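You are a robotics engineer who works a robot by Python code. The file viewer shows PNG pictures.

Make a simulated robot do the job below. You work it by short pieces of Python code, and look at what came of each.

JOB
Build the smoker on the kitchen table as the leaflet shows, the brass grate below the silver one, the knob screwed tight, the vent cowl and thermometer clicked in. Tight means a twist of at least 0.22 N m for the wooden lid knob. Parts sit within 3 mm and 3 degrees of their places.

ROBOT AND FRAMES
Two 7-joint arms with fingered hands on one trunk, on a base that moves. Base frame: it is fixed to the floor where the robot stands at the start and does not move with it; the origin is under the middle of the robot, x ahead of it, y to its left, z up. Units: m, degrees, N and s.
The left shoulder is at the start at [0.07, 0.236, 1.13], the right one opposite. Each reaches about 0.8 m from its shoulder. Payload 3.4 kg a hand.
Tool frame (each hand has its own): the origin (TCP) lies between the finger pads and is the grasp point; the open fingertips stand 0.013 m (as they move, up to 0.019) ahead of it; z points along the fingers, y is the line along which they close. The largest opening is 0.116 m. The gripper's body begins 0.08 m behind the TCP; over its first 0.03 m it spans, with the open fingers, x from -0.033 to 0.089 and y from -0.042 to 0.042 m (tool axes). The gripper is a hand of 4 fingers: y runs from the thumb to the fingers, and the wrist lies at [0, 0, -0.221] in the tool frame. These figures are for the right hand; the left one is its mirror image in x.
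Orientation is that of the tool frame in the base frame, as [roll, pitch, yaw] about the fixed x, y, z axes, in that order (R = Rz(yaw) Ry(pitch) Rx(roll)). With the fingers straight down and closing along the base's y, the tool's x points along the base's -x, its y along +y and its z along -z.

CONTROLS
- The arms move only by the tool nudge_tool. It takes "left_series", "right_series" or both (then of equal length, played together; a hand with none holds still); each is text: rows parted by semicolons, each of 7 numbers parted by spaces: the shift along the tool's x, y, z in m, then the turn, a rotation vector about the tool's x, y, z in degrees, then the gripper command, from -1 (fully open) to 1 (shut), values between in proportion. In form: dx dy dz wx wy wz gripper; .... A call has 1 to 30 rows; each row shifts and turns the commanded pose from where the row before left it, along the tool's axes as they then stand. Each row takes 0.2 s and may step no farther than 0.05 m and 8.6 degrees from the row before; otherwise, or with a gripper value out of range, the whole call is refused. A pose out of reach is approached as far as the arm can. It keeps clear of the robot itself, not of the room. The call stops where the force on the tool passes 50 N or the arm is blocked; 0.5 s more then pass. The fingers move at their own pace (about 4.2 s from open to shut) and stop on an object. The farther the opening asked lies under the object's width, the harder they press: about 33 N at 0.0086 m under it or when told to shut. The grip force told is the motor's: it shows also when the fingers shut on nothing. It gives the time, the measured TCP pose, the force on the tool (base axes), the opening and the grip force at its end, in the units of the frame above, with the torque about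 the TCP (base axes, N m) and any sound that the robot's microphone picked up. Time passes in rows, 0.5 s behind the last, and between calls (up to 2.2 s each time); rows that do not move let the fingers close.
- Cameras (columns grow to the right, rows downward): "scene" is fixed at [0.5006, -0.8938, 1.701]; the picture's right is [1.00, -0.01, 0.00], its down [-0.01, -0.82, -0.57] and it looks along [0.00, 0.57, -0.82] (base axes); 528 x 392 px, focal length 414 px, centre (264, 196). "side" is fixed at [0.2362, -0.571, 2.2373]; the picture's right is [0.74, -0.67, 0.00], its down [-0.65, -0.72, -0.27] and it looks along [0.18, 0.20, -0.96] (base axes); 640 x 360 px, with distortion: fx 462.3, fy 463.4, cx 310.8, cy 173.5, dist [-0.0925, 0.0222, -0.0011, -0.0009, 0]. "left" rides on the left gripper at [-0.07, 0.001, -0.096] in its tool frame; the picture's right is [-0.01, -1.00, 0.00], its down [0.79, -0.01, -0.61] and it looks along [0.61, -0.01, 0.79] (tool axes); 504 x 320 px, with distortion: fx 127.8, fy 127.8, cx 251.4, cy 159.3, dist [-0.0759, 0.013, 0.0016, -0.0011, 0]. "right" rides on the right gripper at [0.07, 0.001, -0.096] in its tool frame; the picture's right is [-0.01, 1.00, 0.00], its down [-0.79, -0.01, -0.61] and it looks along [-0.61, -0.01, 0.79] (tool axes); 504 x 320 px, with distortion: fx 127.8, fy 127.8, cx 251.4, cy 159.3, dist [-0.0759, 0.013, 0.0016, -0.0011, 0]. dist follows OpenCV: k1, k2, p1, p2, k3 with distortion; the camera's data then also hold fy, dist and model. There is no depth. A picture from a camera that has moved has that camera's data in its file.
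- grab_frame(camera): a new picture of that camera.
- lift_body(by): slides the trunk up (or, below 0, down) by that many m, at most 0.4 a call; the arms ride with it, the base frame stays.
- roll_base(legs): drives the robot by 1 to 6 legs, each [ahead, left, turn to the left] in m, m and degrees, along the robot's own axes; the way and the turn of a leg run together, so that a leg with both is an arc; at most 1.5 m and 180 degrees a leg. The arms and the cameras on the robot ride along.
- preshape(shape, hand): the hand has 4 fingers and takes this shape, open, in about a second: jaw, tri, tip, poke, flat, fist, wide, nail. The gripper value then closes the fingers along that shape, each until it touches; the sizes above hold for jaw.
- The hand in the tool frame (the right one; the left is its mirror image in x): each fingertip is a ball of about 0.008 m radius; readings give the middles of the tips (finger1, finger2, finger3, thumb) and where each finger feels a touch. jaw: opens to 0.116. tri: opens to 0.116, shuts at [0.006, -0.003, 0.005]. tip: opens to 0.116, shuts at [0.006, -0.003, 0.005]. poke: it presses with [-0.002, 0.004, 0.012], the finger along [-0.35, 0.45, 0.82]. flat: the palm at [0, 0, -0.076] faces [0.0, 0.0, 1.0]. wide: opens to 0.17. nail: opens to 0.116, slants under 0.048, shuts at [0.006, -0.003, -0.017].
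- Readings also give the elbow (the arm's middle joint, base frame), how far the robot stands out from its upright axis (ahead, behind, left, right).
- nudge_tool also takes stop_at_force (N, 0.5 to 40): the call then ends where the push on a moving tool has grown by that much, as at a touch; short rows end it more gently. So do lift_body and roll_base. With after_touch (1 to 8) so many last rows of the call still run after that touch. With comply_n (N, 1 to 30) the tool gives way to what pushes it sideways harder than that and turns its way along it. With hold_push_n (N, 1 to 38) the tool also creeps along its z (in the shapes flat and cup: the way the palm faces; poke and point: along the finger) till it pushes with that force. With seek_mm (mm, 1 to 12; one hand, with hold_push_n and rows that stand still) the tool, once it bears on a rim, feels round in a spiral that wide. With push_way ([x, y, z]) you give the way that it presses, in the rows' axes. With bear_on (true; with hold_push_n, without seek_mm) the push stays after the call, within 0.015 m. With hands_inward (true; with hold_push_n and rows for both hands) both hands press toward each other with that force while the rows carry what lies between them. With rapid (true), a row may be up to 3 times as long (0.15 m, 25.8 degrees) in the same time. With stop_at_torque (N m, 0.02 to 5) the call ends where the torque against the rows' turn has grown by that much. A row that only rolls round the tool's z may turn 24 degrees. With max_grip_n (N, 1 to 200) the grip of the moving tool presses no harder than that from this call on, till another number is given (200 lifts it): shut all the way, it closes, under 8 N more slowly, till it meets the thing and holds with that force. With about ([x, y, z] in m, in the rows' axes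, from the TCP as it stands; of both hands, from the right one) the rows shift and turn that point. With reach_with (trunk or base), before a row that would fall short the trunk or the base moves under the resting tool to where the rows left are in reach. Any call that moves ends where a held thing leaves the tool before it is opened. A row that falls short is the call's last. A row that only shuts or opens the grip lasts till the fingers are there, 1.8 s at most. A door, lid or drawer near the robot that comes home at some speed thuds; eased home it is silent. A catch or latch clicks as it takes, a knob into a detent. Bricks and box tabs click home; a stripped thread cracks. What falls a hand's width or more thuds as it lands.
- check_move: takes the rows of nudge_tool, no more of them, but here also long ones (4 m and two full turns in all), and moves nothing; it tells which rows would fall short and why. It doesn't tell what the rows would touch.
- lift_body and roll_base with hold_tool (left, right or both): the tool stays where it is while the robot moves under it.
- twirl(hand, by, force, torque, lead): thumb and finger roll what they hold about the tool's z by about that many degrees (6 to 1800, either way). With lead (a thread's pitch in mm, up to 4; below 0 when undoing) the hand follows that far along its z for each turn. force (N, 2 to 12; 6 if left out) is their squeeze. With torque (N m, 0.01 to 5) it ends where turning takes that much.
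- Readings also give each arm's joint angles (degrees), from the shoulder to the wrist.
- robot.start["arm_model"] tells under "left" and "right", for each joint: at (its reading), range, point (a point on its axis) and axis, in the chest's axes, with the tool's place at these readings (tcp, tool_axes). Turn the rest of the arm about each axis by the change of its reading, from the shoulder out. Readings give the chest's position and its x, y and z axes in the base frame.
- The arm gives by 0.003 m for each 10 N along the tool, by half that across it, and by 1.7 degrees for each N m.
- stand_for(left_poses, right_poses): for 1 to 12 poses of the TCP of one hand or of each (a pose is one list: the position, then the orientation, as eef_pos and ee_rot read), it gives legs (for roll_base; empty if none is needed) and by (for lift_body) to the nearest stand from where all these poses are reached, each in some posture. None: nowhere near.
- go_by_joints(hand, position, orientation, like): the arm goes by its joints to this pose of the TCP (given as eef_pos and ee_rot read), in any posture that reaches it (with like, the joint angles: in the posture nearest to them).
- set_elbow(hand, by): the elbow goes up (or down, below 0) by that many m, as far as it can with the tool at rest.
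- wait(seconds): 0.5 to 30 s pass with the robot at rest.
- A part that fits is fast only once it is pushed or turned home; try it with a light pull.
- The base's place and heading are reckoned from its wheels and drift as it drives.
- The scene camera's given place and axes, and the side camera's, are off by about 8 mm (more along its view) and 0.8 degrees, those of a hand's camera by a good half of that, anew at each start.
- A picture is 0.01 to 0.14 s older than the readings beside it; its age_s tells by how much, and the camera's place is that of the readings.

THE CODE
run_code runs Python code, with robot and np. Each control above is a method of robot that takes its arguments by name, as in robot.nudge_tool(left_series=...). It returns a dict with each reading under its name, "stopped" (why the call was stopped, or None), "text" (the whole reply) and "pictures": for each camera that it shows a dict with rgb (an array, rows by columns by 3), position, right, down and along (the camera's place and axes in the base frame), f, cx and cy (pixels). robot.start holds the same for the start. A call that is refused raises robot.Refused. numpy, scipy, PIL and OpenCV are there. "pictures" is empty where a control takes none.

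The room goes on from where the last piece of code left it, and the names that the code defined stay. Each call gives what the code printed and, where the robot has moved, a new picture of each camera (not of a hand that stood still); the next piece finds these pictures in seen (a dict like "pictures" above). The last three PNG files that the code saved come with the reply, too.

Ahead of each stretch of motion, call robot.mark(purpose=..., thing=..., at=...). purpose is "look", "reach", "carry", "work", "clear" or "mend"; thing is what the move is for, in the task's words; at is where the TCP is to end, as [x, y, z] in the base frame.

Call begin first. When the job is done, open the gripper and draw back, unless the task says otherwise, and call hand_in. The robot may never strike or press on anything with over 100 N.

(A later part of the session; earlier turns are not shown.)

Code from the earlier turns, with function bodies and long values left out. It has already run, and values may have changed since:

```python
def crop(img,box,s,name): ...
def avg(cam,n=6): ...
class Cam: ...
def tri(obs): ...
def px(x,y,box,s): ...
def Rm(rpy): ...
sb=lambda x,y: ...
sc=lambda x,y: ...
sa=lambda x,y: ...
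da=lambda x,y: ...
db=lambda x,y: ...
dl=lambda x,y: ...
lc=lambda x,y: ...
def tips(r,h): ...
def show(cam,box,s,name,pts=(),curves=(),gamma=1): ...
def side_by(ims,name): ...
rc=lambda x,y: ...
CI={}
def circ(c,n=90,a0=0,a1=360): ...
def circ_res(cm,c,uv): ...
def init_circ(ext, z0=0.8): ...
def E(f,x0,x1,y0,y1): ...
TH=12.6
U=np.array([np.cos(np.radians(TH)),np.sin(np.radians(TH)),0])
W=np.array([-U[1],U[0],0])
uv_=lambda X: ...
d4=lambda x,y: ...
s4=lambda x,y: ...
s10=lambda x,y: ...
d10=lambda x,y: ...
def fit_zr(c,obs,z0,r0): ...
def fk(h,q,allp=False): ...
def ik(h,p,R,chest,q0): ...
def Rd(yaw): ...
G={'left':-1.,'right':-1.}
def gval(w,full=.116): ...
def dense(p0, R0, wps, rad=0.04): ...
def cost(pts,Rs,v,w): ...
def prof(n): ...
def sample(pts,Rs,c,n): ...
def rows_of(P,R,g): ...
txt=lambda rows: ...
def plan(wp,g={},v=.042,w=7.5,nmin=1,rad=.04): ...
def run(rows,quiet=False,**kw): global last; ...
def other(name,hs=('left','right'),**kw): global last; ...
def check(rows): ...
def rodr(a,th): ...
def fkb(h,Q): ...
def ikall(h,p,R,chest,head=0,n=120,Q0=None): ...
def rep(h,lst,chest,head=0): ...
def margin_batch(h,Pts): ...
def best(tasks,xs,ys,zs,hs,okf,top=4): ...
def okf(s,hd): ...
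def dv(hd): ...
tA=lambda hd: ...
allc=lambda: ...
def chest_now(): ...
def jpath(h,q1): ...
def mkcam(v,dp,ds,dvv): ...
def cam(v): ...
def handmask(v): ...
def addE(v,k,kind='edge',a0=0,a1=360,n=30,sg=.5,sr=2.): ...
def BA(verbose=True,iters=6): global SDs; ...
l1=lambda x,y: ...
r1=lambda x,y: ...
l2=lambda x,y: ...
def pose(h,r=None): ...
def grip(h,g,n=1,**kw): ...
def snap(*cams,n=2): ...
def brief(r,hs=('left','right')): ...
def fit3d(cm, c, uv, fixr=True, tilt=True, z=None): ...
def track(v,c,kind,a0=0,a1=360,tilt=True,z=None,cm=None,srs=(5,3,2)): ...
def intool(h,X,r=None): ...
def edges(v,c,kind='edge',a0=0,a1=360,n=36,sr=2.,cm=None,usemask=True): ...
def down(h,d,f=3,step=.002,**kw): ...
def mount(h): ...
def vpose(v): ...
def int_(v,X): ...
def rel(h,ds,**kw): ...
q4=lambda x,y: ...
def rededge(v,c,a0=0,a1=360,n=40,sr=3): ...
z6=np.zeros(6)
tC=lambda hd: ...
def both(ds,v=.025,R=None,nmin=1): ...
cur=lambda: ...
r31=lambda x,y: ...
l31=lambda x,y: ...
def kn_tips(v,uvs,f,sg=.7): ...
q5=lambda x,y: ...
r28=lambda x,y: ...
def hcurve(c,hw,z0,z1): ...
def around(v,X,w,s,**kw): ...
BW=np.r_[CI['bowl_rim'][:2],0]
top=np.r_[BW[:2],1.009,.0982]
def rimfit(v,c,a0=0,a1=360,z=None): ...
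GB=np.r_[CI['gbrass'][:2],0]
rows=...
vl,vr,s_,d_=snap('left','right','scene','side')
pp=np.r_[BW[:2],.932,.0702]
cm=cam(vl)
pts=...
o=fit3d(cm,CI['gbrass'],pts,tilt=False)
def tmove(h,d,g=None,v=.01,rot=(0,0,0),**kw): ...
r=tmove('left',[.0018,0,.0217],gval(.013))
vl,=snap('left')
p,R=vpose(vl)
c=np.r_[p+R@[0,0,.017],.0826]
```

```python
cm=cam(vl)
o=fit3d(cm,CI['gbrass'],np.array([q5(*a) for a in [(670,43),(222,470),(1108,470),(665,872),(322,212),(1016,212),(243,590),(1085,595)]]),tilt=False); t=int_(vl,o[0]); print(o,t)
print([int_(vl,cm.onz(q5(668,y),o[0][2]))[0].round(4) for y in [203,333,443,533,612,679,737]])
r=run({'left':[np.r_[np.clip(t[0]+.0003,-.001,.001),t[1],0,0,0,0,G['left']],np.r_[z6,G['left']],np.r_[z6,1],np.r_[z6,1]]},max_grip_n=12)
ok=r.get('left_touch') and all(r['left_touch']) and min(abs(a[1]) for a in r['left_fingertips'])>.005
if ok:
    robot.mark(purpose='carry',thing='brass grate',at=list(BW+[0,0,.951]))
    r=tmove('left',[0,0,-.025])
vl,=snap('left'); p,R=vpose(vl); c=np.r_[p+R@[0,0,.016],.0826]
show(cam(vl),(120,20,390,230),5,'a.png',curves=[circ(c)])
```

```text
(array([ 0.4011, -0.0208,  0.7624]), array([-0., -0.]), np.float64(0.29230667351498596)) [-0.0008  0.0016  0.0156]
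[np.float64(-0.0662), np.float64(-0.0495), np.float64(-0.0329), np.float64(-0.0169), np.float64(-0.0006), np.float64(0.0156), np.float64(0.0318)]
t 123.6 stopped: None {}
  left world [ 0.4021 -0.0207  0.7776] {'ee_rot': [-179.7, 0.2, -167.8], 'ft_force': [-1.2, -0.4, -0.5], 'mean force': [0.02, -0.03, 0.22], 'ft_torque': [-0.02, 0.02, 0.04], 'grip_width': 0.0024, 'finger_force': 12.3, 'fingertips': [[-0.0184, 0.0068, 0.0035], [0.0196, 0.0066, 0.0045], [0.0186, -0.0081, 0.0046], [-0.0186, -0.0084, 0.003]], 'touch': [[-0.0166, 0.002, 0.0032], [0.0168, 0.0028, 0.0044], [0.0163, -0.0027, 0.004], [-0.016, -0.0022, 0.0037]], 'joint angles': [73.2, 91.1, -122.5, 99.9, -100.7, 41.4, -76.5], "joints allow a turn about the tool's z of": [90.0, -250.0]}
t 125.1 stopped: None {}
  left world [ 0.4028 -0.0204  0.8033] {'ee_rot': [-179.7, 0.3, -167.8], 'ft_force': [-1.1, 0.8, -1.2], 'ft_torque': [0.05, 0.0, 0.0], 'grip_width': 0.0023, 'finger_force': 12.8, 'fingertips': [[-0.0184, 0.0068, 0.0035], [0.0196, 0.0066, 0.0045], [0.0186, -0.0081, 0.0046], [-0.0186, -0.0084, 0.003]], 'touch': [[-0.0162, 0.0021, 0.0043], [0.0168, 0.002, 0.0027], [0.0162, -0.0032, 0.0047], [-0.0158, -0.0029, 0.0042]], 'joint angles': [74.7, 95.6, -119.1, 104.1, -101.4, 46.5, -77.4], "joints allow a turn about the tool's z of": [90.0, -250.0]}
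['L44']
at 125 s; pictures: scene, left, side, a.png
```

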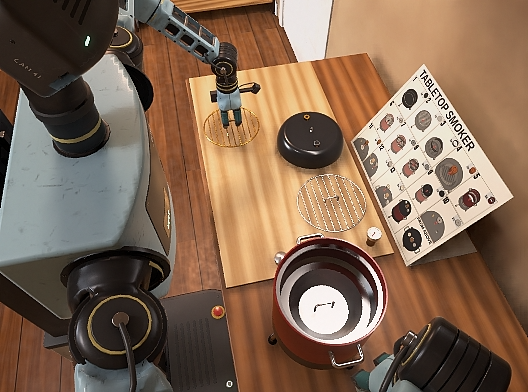

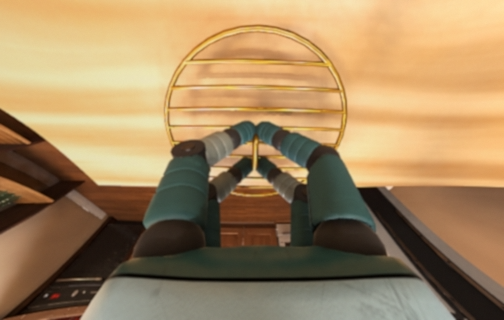

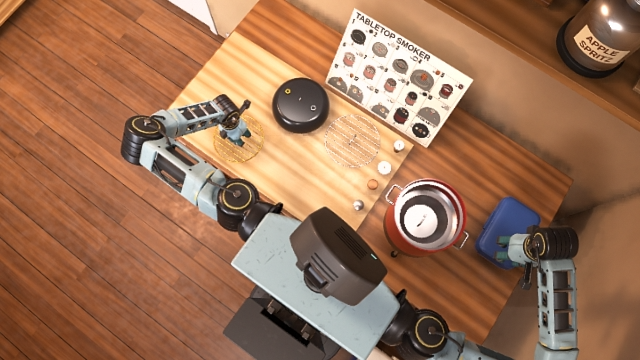

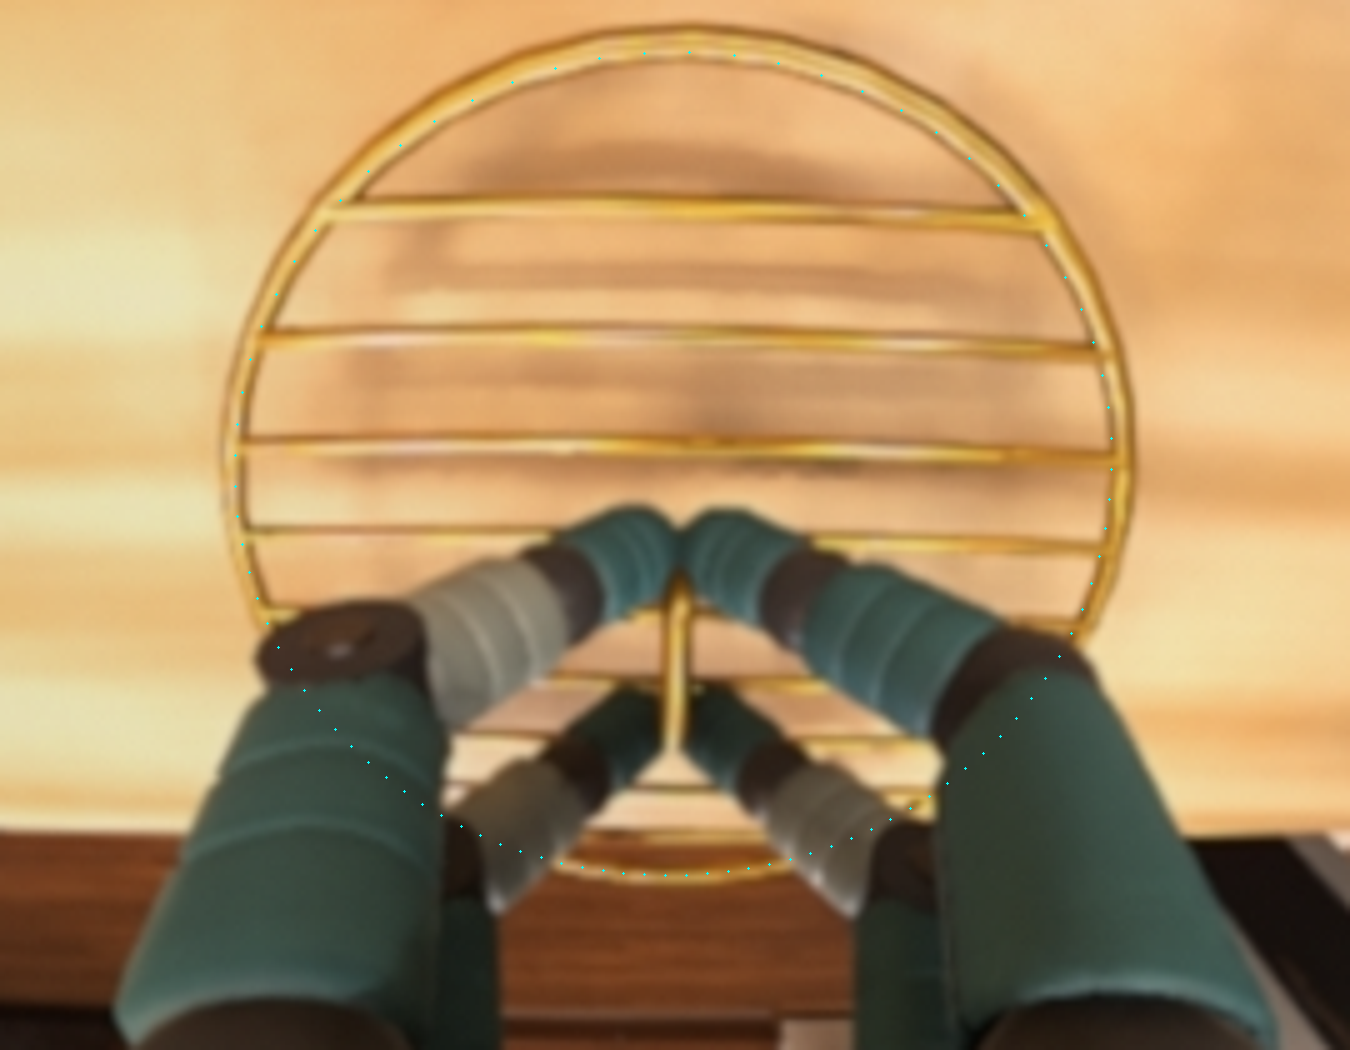

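```python
BW=np.array([.6198,-.6212,0]); top=np.r_[BW[:2],1.011,.0985]
p,R=pose('left')
rows=plan({'left':[(p+[0,0,.04]-W*.015+U*.01,None,.04),(BW+W*.25+[0,0,1.052],None,.07),(BW+W*.03+[0,0,1.052],Rd(TH+.5),.03),(BW+[0,0,1.037],None)]},v=.036)
r=run(rows)
vl,=snap('left'); p,R=vpose(vl); c=np.r_[p+R@[0,-.0005,.015],.0826]
ob=rimfit(vl,top); print(c,ob,ob[0]-c)
show(cam(vl),(90,0,420,230),4,'a.png',curves=[circ(c),circ(ob[0])],gamma=.9)
```

```text
t 131.2 stopped: None {}
  left world [ 0.6209 -0.6223  1.0371] {'ee_rot': [-180.0, -0.3, -166.6], 'ft_force': [0.3, 0.0, -1.7], 'ft_torque': [0.01, 0.0, -0.01], 'grip_width': 0.0023, 'finger_force': 12.1, 'fingertips': [[-0.0184, 0.0068, 0.0035], [0.0196, 0.0066, 0.0045], [0.0196, -0.0063, 0.004], [-0.0181, -0.0075, 0.0038]], 'touch': [[-0.0176, 0.0018, 0.0029], [0.0156, 0.0017, 0.0034], [0.0163, -0.0036, 0.0046], [-0.016, -0.0036, 0.0041]], 'joint angles': [94.9, -9.8, -93.0, 79.0, -84.4, 87.0, -0.4], "joints allow a turn about the tool's z of": [170.0, -170.0]}
['L45']
[ 0.6203 -0.623   1.0211  0.0826] (array([ 0.6222, -0.6212,  1.0078,  0.0985]), np.float64(0.7533384309434676), 38) [ 0.0018  0.0018 -0.0133  0.0159]
at 131 s; pictures: scene, left, side, a.png
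```

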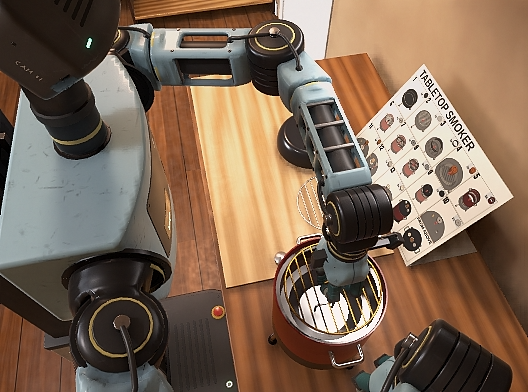

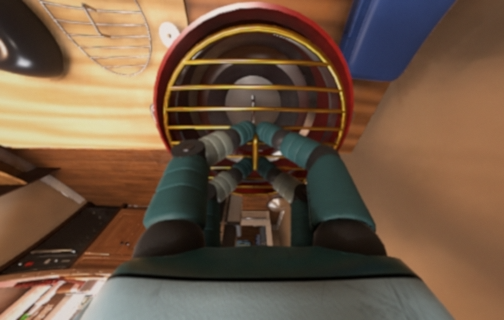

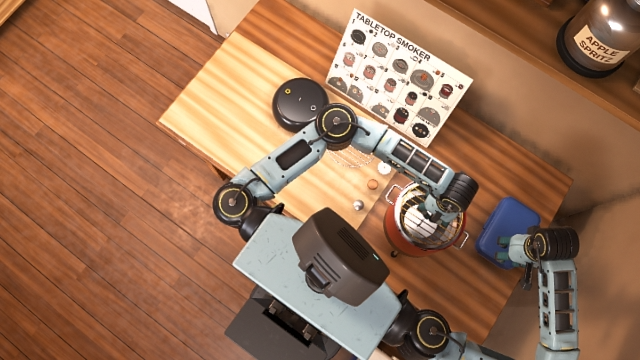

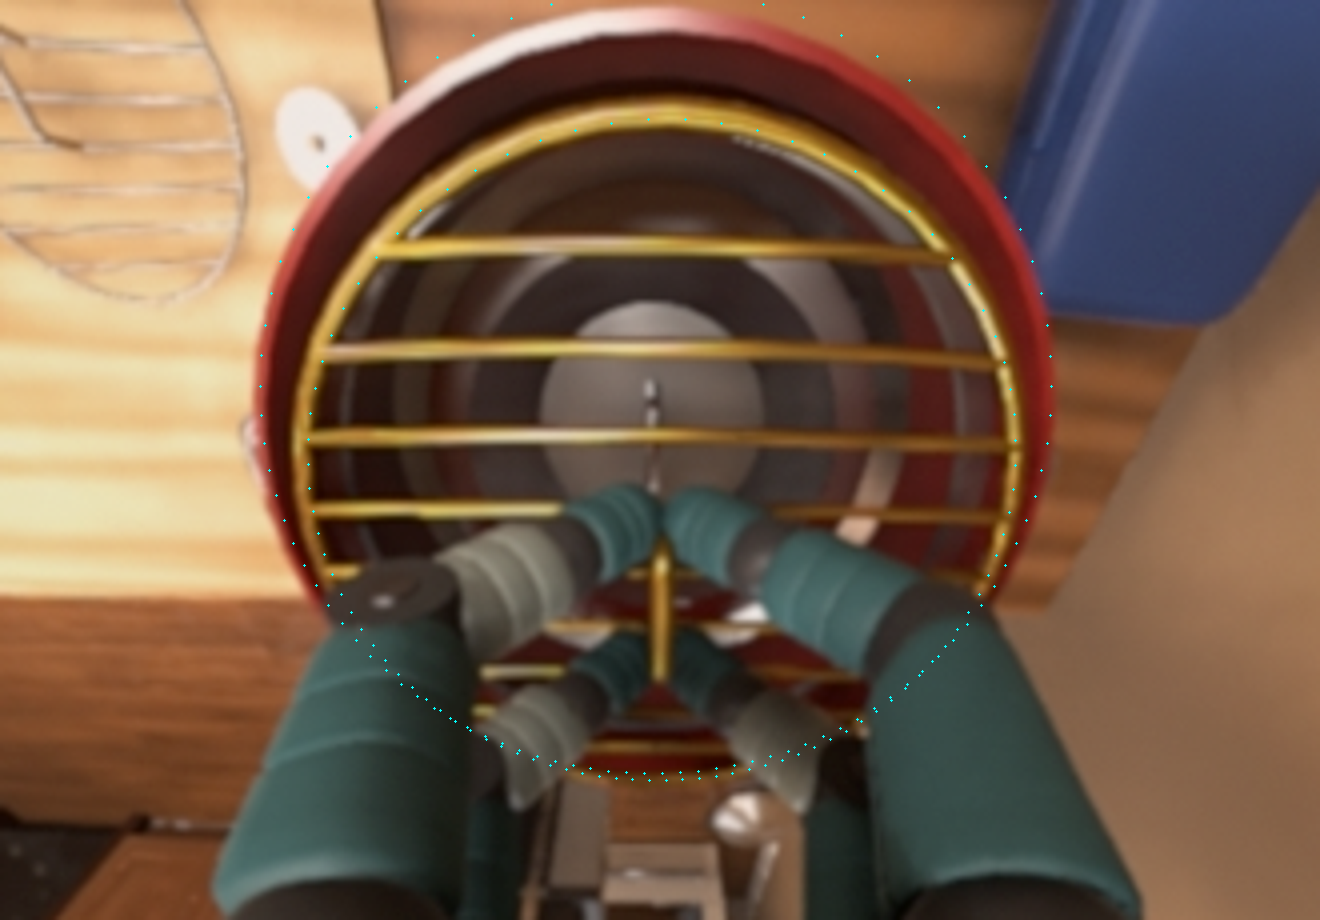

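```python
q9=lambda x,y:px(x,y,(90,0),4); cm=cam(vl)
ob=fit3d(cm,top,np.array([q9(*a) for a in [(655,7),(254,380),(1056,390),(370,125),(298,560),(1008,555)]]),tilt=False)
ob2=track(vl,np.r_[ob[0],.0985],'edge',a0=-110,a1=130,tilt=False,srs=(1.5,1.2))
og=fit3d(cm,c,np.array([q9(*a) for a in [(660,110),(301,455),(1015,455),(660,777),(380,246),(948,258)]]),tilt=False)
d=(ob[0]+ob2[0])/2-og[0]; print(ob,ob2,og,d); d[2]=0
assert np.linalg.norm(d)<.004
r=rel('left',[d/2-[0,0,.004]]*2+[[0,0,-.005]]*14+[[0,0,-.003]]*6,stop_at_force=3.5)
vl,s_=snap('left','scene'); p,R=vpose(vl); c=np.r_[p+R@[0,-.0005,.015],.0826]
show(cam(vl),(60,0,450,230),4,'a.png',curves=[circ(c)],gamma=.7)
```

```text
(array([ 0.6203, -0.6207,  1.0081]), array([-0., -0.]), np.float64(0.18981224514842687)) (array([ 0.6196, -0.6203,  1.009 ]), array([ 0., -0.]), np.float64(0.2807511560791315)) (array([ 0.6212, -0.6218,  1.0205]), array([-0., -0.]), np.float64(0.167600545260424)) [-0.0012  0.0013 -0.012 ]
t 135.9 stopped: stopped in row 21 (left hand): the force on the tool changed by as much as was asked; the commanded pose now lies on the row's line, as far along as the tool got {'stopped in row 21 (left hand)': "the force on the tool changed by as much as was asked; the commanded pose now lies on the row's line, as far along as the tool got"}
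  left world [ 0.6217 -0.6187  0.9499] {'ee_rot': [-179.9, -0.3, -166.6], 'ft_force': [-0.3, -0.6, -0.2], 'ft_torque': [0.02, -0.03, 0.01], 'grip_width': 0.0022, 'finger_force': 12.1, 'fingertips': [[-0.0184, 0.0068, 0.0035], [0.0196, 0.0066, 0.0045], [0.0188, -0.0089, 0.0042], [-0.0181, -0.0075, 0.0038]], 'touch': [[-0.0171, 0.0021, 0.004], [0.0153, 0.0024, 0.0044], [0.0171, -0.0029, 0.0038], [-0.0154, -0.0031, 0.0037]], 'joint angles': [87.0, -10.5, -101.2, 77.7, -90.5, 78.8, -0.5], "joints allow a turn about the tool's z of": [170.0, -170.0]}
['L46', 'S46']
at 136 s; pictures: scene, left, side, a.png
```

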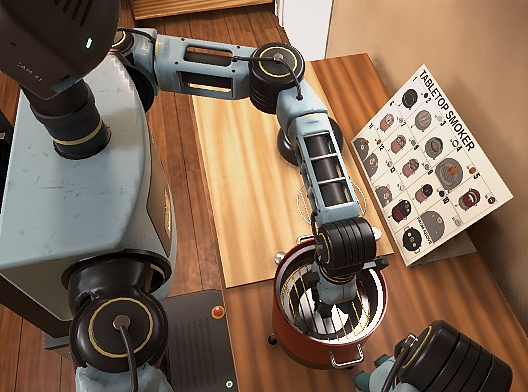

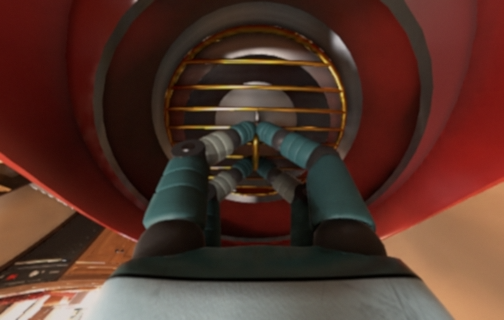

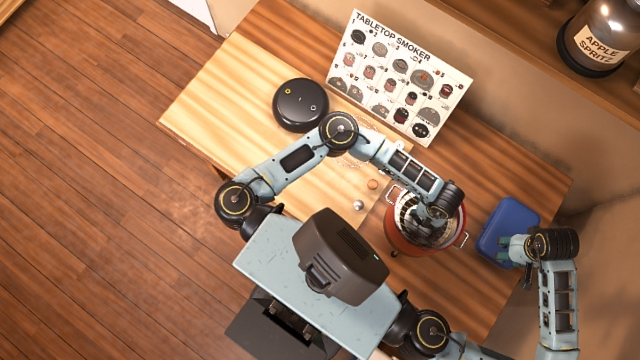

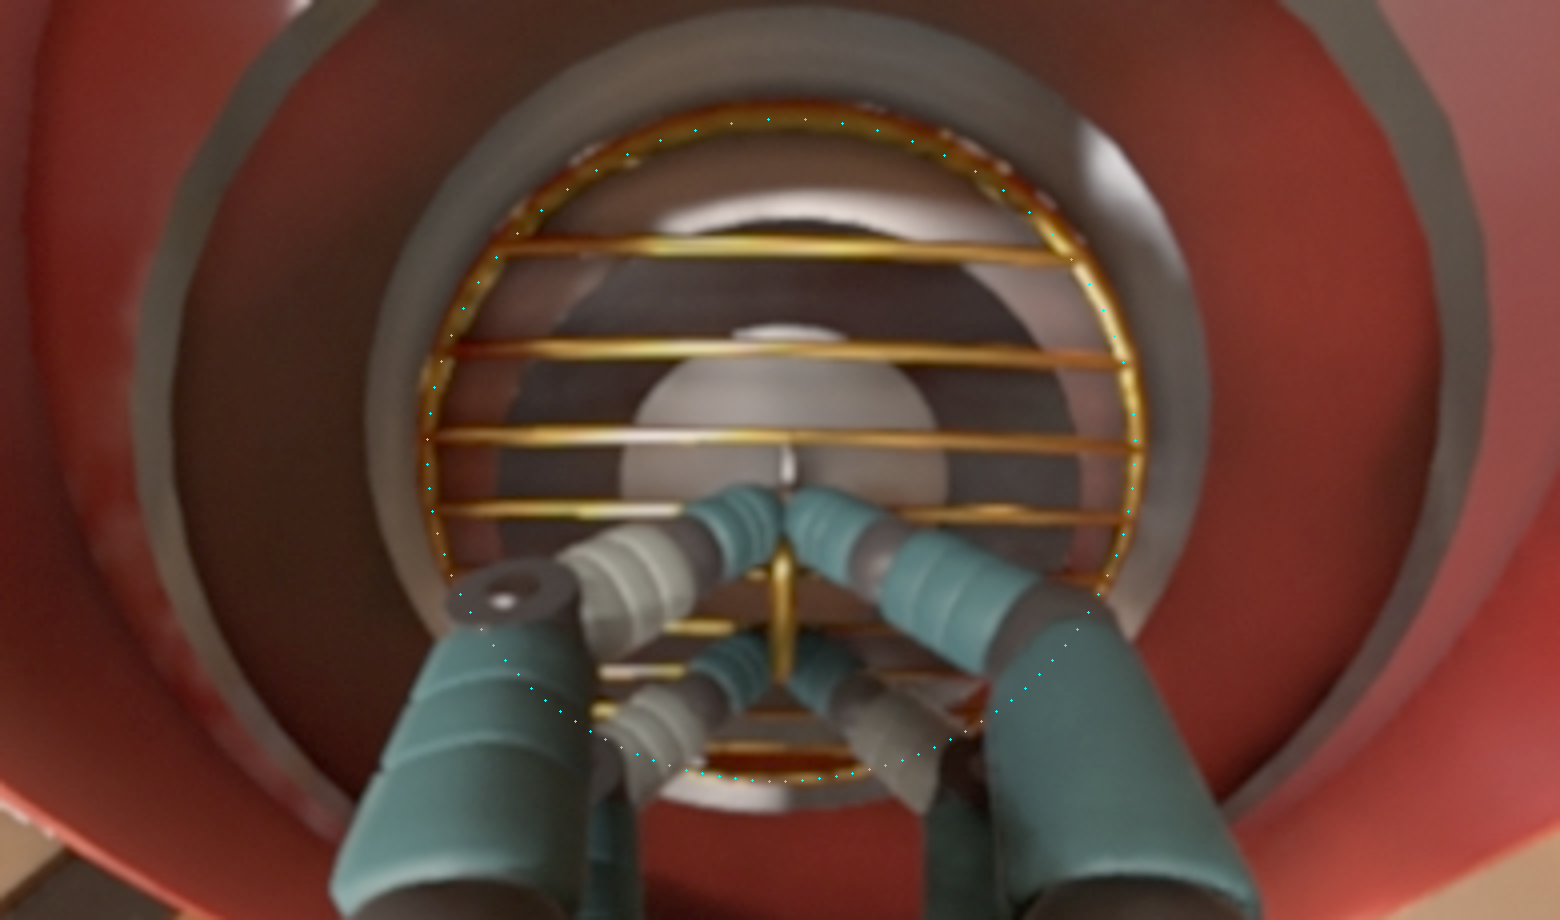

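```python
robot.mark(purpose='clear',thing='brass grate',at=list(BW+[0,0,1.05]))
r=grip('left',gval(.016),1,quiet=True); print(r['left_grip_width'],r.get('left_touch'))
GS=np.r_[CI['gsilver'][:2],0]
robot.mark(purpose='reach',thing='silver grate',at=list(GS+[0,0,.778]))
p,R=pose('left')
rows=plan({'left':[(np.r_[p[:2],1.055],None,.04),(BW+W*.2+U*.06+[0,0,1.05],None,.06),(GS+[0,0,.87],None,.06),(GS+[0,0,.803],Rd(TH))]},v=.04); print(len(rows['left']))
r=run(rows)
vl,vr,s_,d_=snap('left','right','scene','side')
o=track(vl,CI['gsilver'],'grey',srs=(5,3,2),tilt=False); print(o,int_(vl,o[0]))
show(cam(vl),(120,20,390,230),5,'a.png',curves=[circ(np.r_[o[0],.0913]),hcurve(o[0],.018,o[0][2],o[0][2]+.02)])
pp=np.r_[BW[:2],.935,.0826]
side_by([show(cam(s_),(255,215,400,380),6,None,curves=[circ(pp,30),circ(top,60)],gamma=.8),show(cam(d_),(375,165,480,265),9,None,curves=[circ(pp,30),circ(top,60)],gamma=.8)],'b.png')
side_by([show(cam(vl),(0,20,170,200),5,None,gamma=.7),show(cam(vl),(330,20,504,200),5,None,gamma=1.2)],'c.png')
```

```text
0.0165 [None, None, None, [-0.0171, -0.0172, 0.0142]]
17
t 141.3 stopped: None {}
  left world [ 0.6859 -0.2792  0.8026] {'ee_rot': [180.0, 0.0, -167.6], 'ft_force': [-0.4, -0.6, -0.8], 'ft_torque': [0.0, 0.02, 0.01], 'grip_width': 0.0161, 'finger_force': 0.0, 'fingertips': [[-0.0188, 0.0164, 0.0043], [0.0187, 0.0159, 0.0041], [0.019, -0.0158, 0.0051], [-0.018, -0.016, 0.0051]], 'joint angles': [72.5, 31.4, -105.6, 74.5, -99.1, 62.5, -42.5], "joints allow a turn about the tool's z of": [130.0, -220.0]}
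['L47', 'R47', 'S47', 'D47']
(array([ 0.6845, -0.2787,  0.7619]), array([ 0., -0.]), np.float64(0.16598812270597618)) [0.0011 0.0006 0.0398]
at 141 s; pictures: scene, left, side, a.png, b.png, c.png
```

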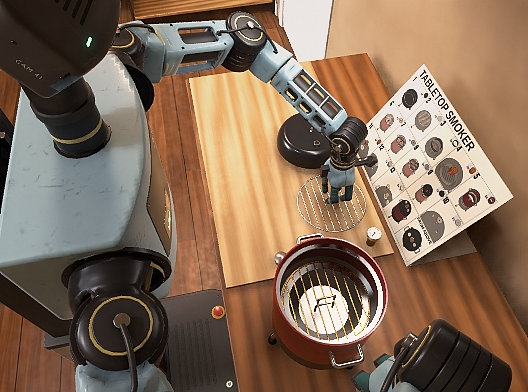

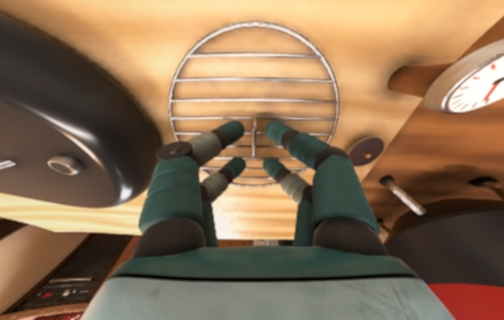

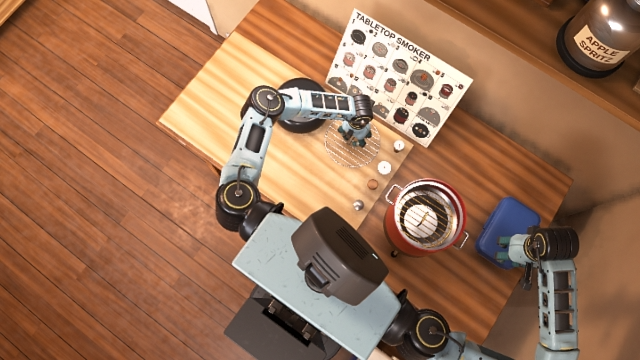

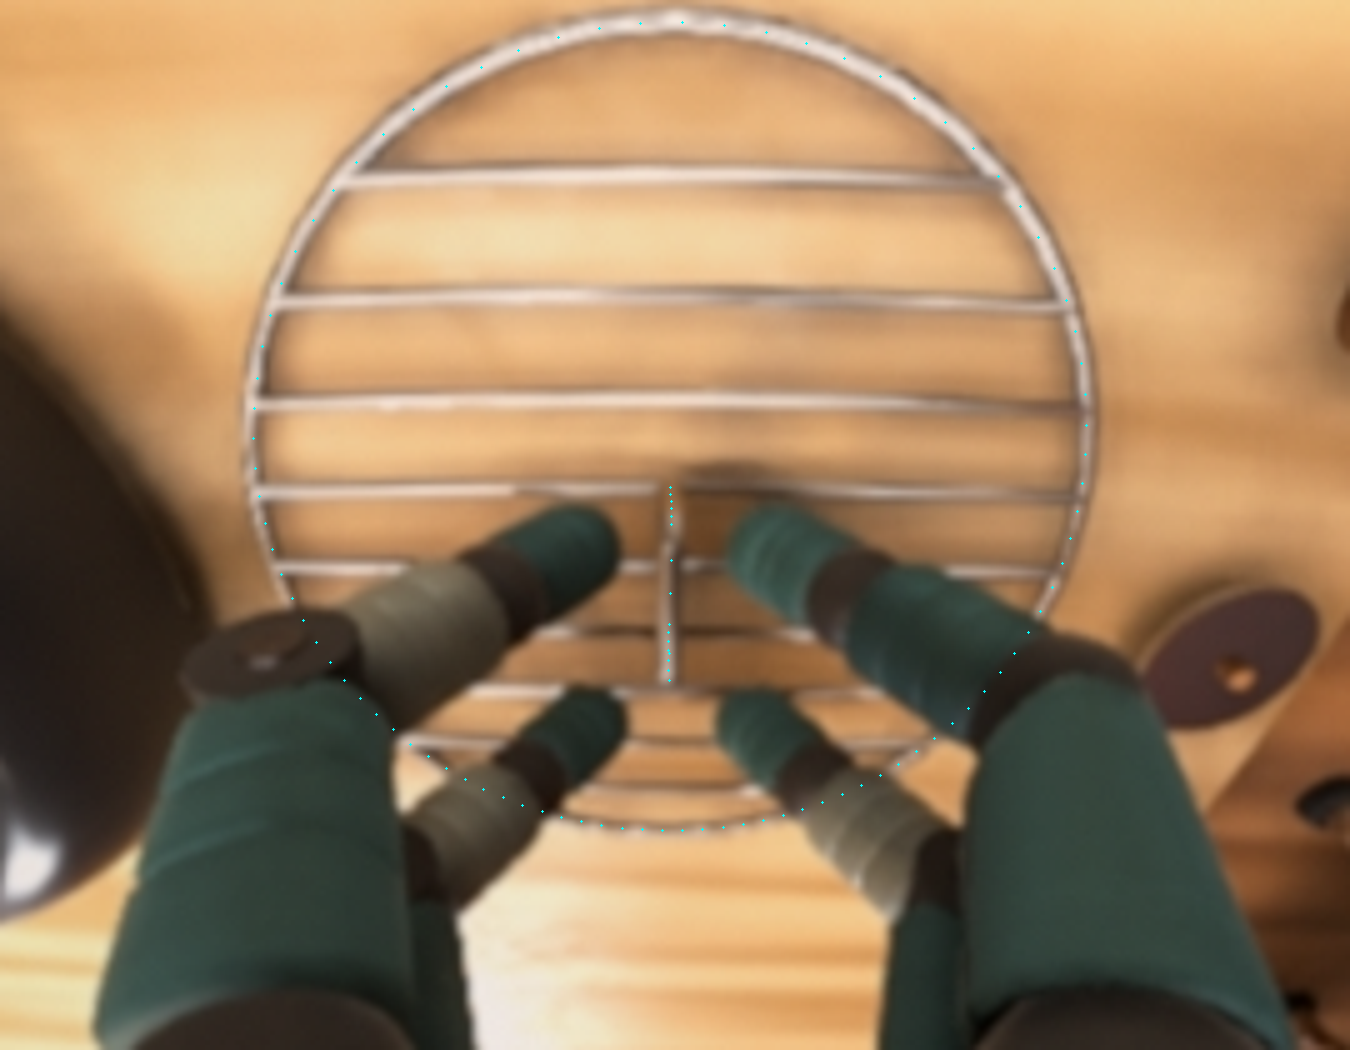

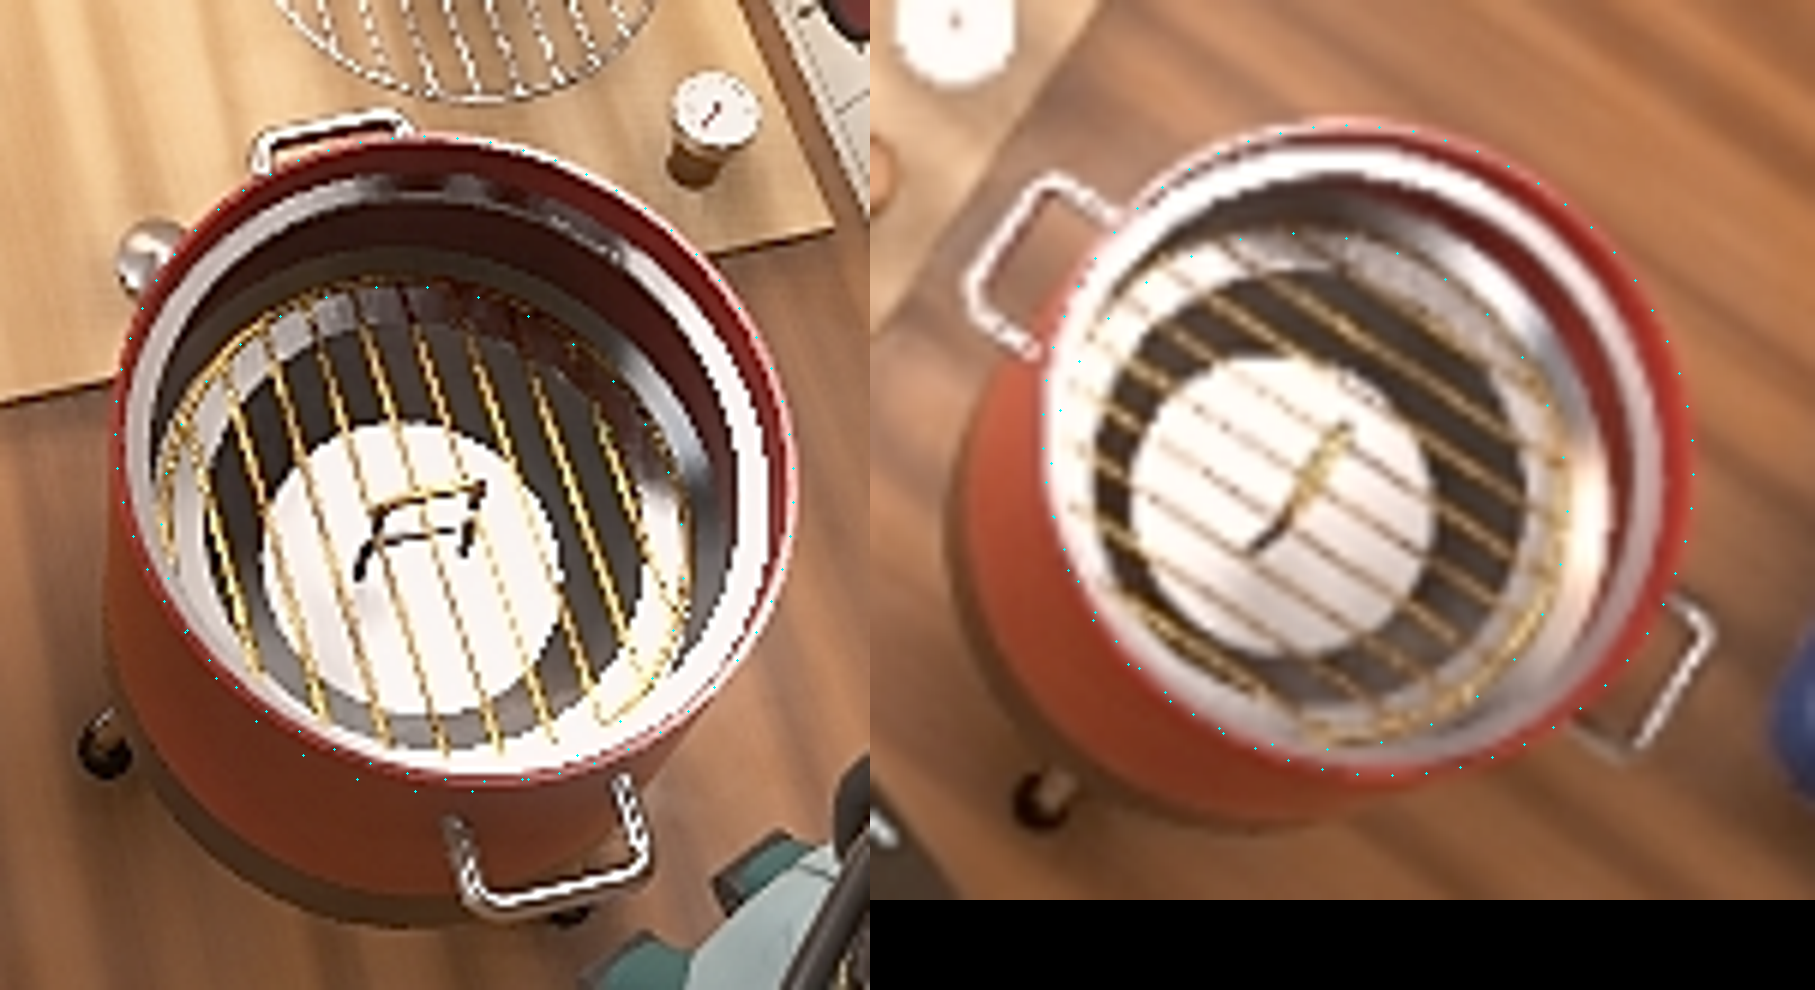

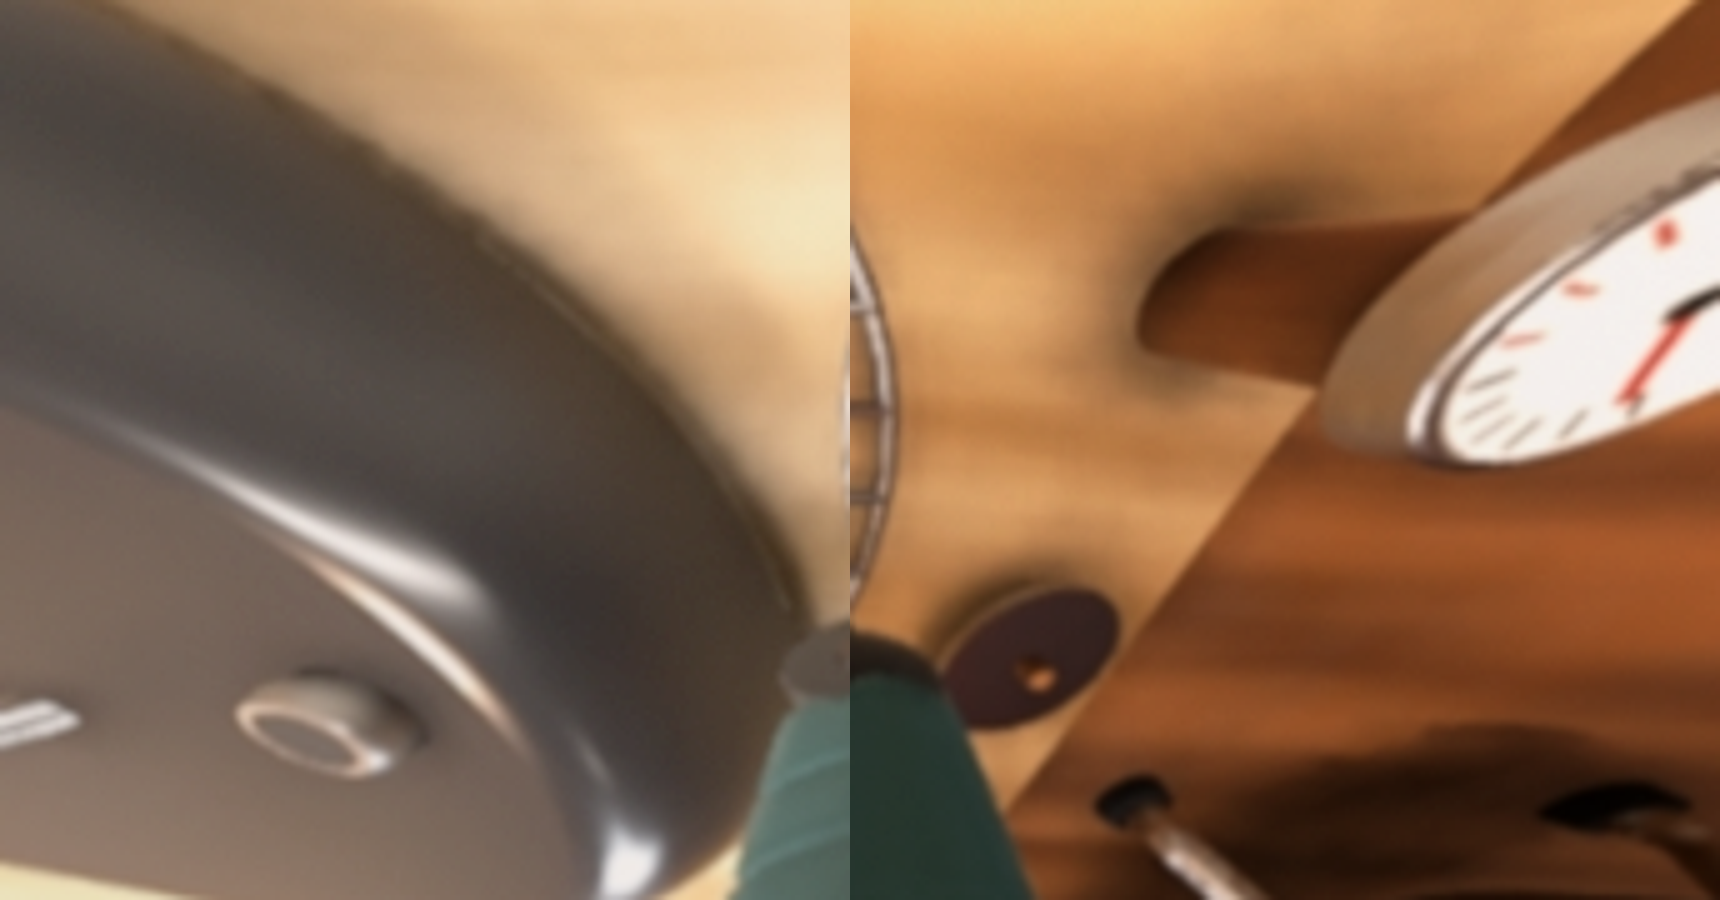

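```python
r=tmove('left',[.0012,.0006,.0226],gval(.013))
vl,=snap('left'); o=track(vl,CI['gsilver'],'grey',srs=(4,3,2),tilt=False); t=int_(vl,o[0]); print(o,t)
assert np.abs(t[:2]).max()<.002
r=run({'left':[np.r_[t[0]*.7,t[1]*.7,0,0,0,0,G['left']],np.r_[z6,1],np.r_[z6,1]]},max_grip_n=14)
ok=r.get('left_touch') and all(r['left_touch']) and min(abs(a[1]) for a in r['left_fingertips'])>.005
if ok:
    robot.mark(purpose='carry',thing='silver grate',at=list(BW+[0,0,1.008]))
    p,R=pose('left')
    r=run(plan({'left':[(p+[0,0,.1],None,.06),(BW+W*.235+U*.07+[0,0,1.054],None,.05),(BW+W*.03+[0,0,1.054],Rd(TH+.2),.03),(BW+[0,0,1.036],None)]},v=.032))
vl,=snap('left'); p,R=vpose(vl); c=np.r_[p+R@[0,0,.0165],.0913]
show(cam(vl),(90,0,420,230),4,'a.png',curves=[circ(c),circ(top)],gamma=.9)
```

```text
t 142.6 stopped: None {}
  left world [ 0.6848 -0.279   0.7814] {'ee_rot': [180.0, 0.0, -167.6], 'ft_force': [0.1, 0.2, 0.0], 'ft_torque': [0.0, 0.0, -0.03], 'grip_width': 0.0126, 'finger_force': 0.1, 'fingertips': [[-0.0194, 0.014, 0.0034], [0.0186, 0.0138, 0.004], [0.019, -0.0146, 0.0045], [-0.0184, -0.0144, 0.0049]], 'joint angles': [70.1, 29.8, -106.0, 71.1, -99.6, 60.3, -43.5], "joints allow a turn about the tool's z of": [120.0, -220.0]}
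['L48']
(array([ 0.6841, -0.2784,  0.7624]), array([ 0., -0.]), np.float64(0.1804550918417941)) [-0.0001  0.0001  0.0181]
t 144.0 stopped: None {}
  left world [ 0.684  -0.2784  0.7785] {'ee_rot': [180.0, 0.1, -167.6], 'ft_force': [-0.4, -0.9, 0.7], 'mean force': [0.12, 0.13, 0.03], 'ft_torque': [0.01, -0.02, 0.02], 'grip_width': 0.0028, 'finger_force': 14.2, 'fingertips': [[-0.0195, 0.0084, 0.0038], [0.0188, 0.0083, 0.0047], [0.0188, -0.0078, 0.0044], [-0.0189, -0.0062, 0.0037]], 'touch': [[-0.0169, 0.0027, 0.0039], [0.0174, 0.0032, 0.0037], [0.0176, -0.0025, 0.004], [-0.0174, -0.0017, 0.0045]], 'joint angles': [70.0, 29.8, -106.0, 71.0, -99.7, 60.2, -43.6], "joints allow a turn about the tool's z of": [120.0, -220.0]}
t 148.5 stopped: None {}
  left world [ 0.6195 -0.6216  1.0367] {'ee_rot': [179.9, 0.0, -167.6], 'ft_force': [-0.7, 1.0, -1.8], 'ft_torque': [-0.05, 0.01, -0.01], 'grip_width': 0.0022, 'finger_force': 13.8, 'fingertips': [[-0.0195, 0.0084, 0.0038], [0.0188, 0.0083, 0.0047], [0.0188, -0.0078, 0.0044], [-0.0183, -0.007, 0.004]], 'touch': [[-0.0165, 0.0028, 0.0038], [0.0183, 0.0028, 0.0036], [0.0184, -0.0022, 0.0042], [-0.0169, -0.0021, 0.0042]], 'joint angles': [94.5, -9.9, -92.7, 79.3, -85.0, 87.6, -0.9], "joints allow a turn about the tool's z of": [170.0, -170.0]}
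['L49']
at 148 s; pictures: scene, left, side, a.png
```

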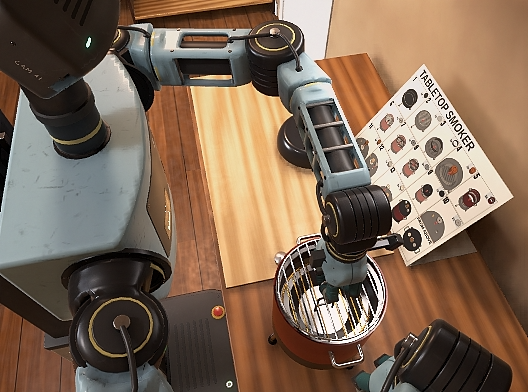

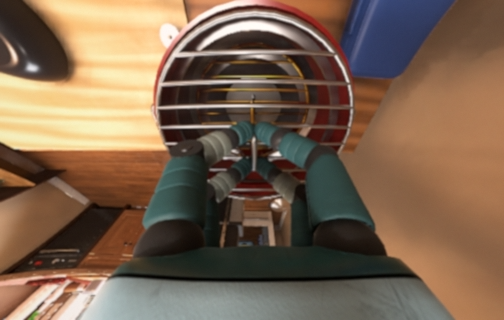

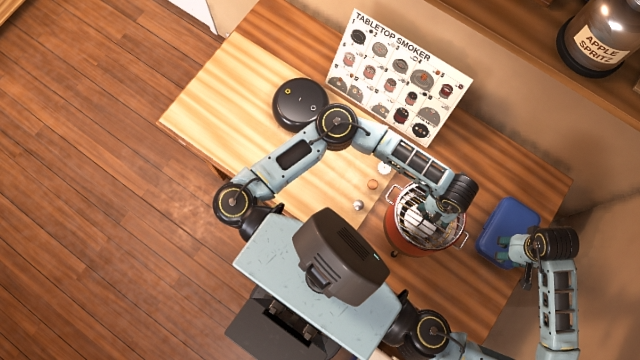

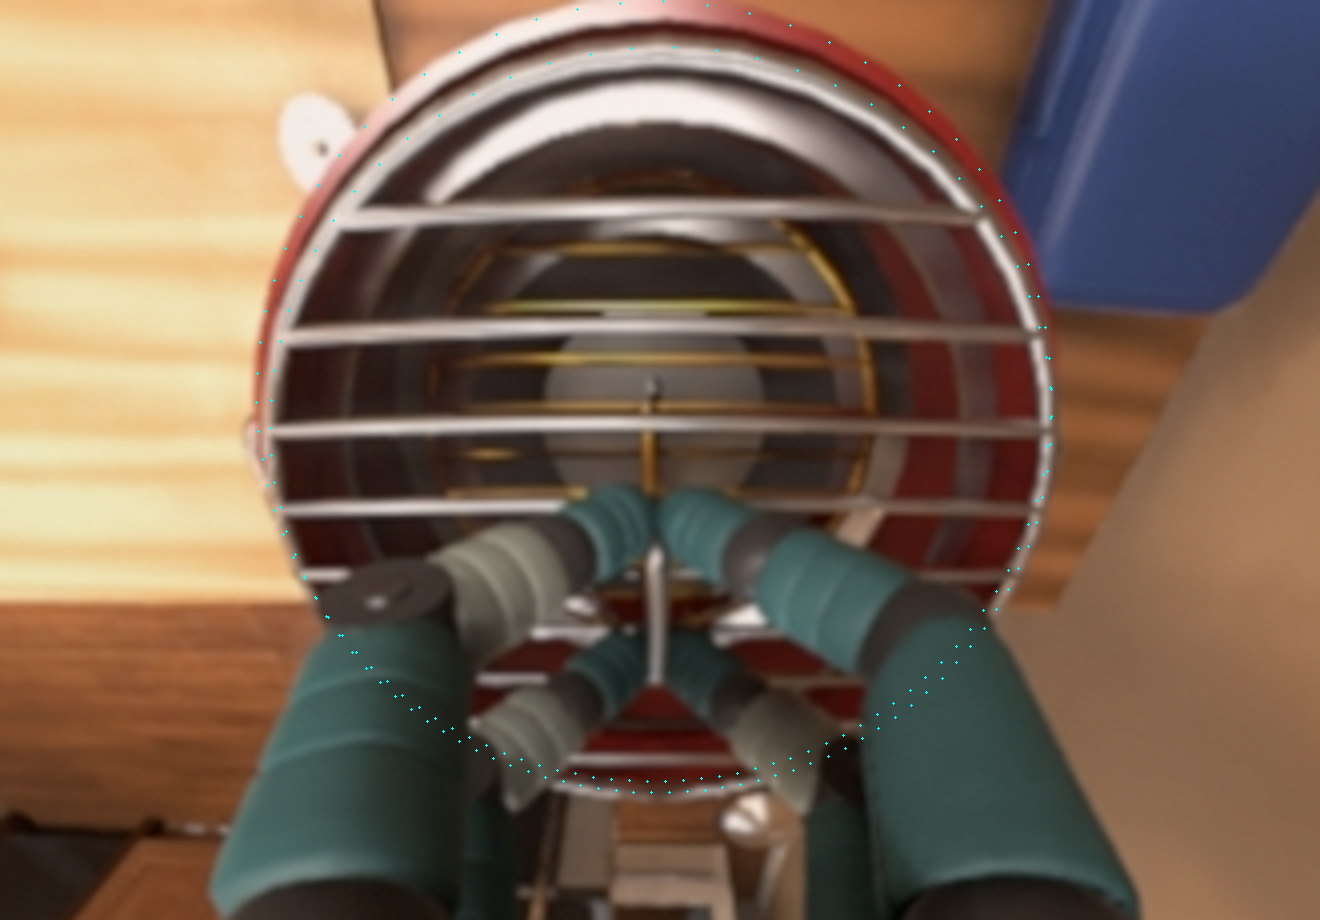

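```python
cm=cam(vl)
ob=fit3d(cm,top,np.array([q9(*a) for a in [(253,370),(1060,370),(365,125),(590,2),(730,2),(1020,210)]]),tilt=False)
ob2=track(vl,np.r_[ob[0],.0985],'edge',a0=-60,a1=85,tilt=False,srs=(1.5,1.2))
og=fit3d(cm,c,np.array([q9(*a) for a in [(660,57),(268,435),(1047,435),(655,797),(340,218),(980,216)]]),tilt=True)
print(ob,ob2,og,int_(vl,og[0])); d=(ob[0]+ob2[0])/2-og[0]; print(d); d[2]=0
assert np.linalg.norm(d)<.004
r=rel('left',[d/2-[0,0,.002]]*2+[[0,0,-.003]]*10,stop_at_force=3)
vl,s_=snap('left','scene'); p,R=vpose(vl); c=np.r_[p+R@[0,0,.017],.0913]
show(cam(vl),(60,0,450,230),4,'a.png',curves=[circ(c)],gamma=.8)
```

```text
(array([ 0.6198, -0.6221,  1.0137]), array([ 0., -0.]), np.float64(0.02598445073197231)) (array([ 0.62  , -0.6218,  1.0126]), array([-0., -0.]), np.float64(0.0948996397107521)) (array([ 0.6186, -0.6235,  1.0214]), array([ 0.461 , -1.0911]), np.float64(0.00750034034771585)) [ 0.0011 -0.0004  0.0159]
[ 0.0013  0.0015 -0.0083]
t 151.3 stopped: stopped in row 12 (left hand): the force on the tool changed by as much as was asked; the commanded pose now lies on the row's line, as far along as the tool got {'stopped in row 12 (left hand)': "the force on the tool changed by as much as was asked; the commanded pose now lies on the row's line, as far along as the tool got"}
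  left world [ 0.6232 -0.6208  1.0116] {'ee_rot': [179.8, -0.2, -167.0], 'ft_force': [-0.4, 0.7, 0.1], 'ft_torque': [0.01, -0.03, 0.03], 'grip_width': 0.0022, 'finger_force': 13.8, 'fingertips': [[-0.0195, 0.0084, 0.0038], [0.0188, 0.0083, 0.0047], [0.0188, -0.0078, 0.0044], [-0.0183, -0.007, 0.004]], 'touch': [[-0.0168, 0.0032, 0.0034], [0.0188, 0.0032, 0.0042], [0.0195, -0.0015, 0.0038], [-0.0164, -0.0023, 0.0045]], 'joint angles': [92.2, -10.0, -95.2, 78.9, -86.8, 85.1, -0.8], "joints allow a turn about the tool's z of": [170.0, -170.0]}
['L50', 'S50']
at 151 s; pictures: scene, left, side, a.png
```

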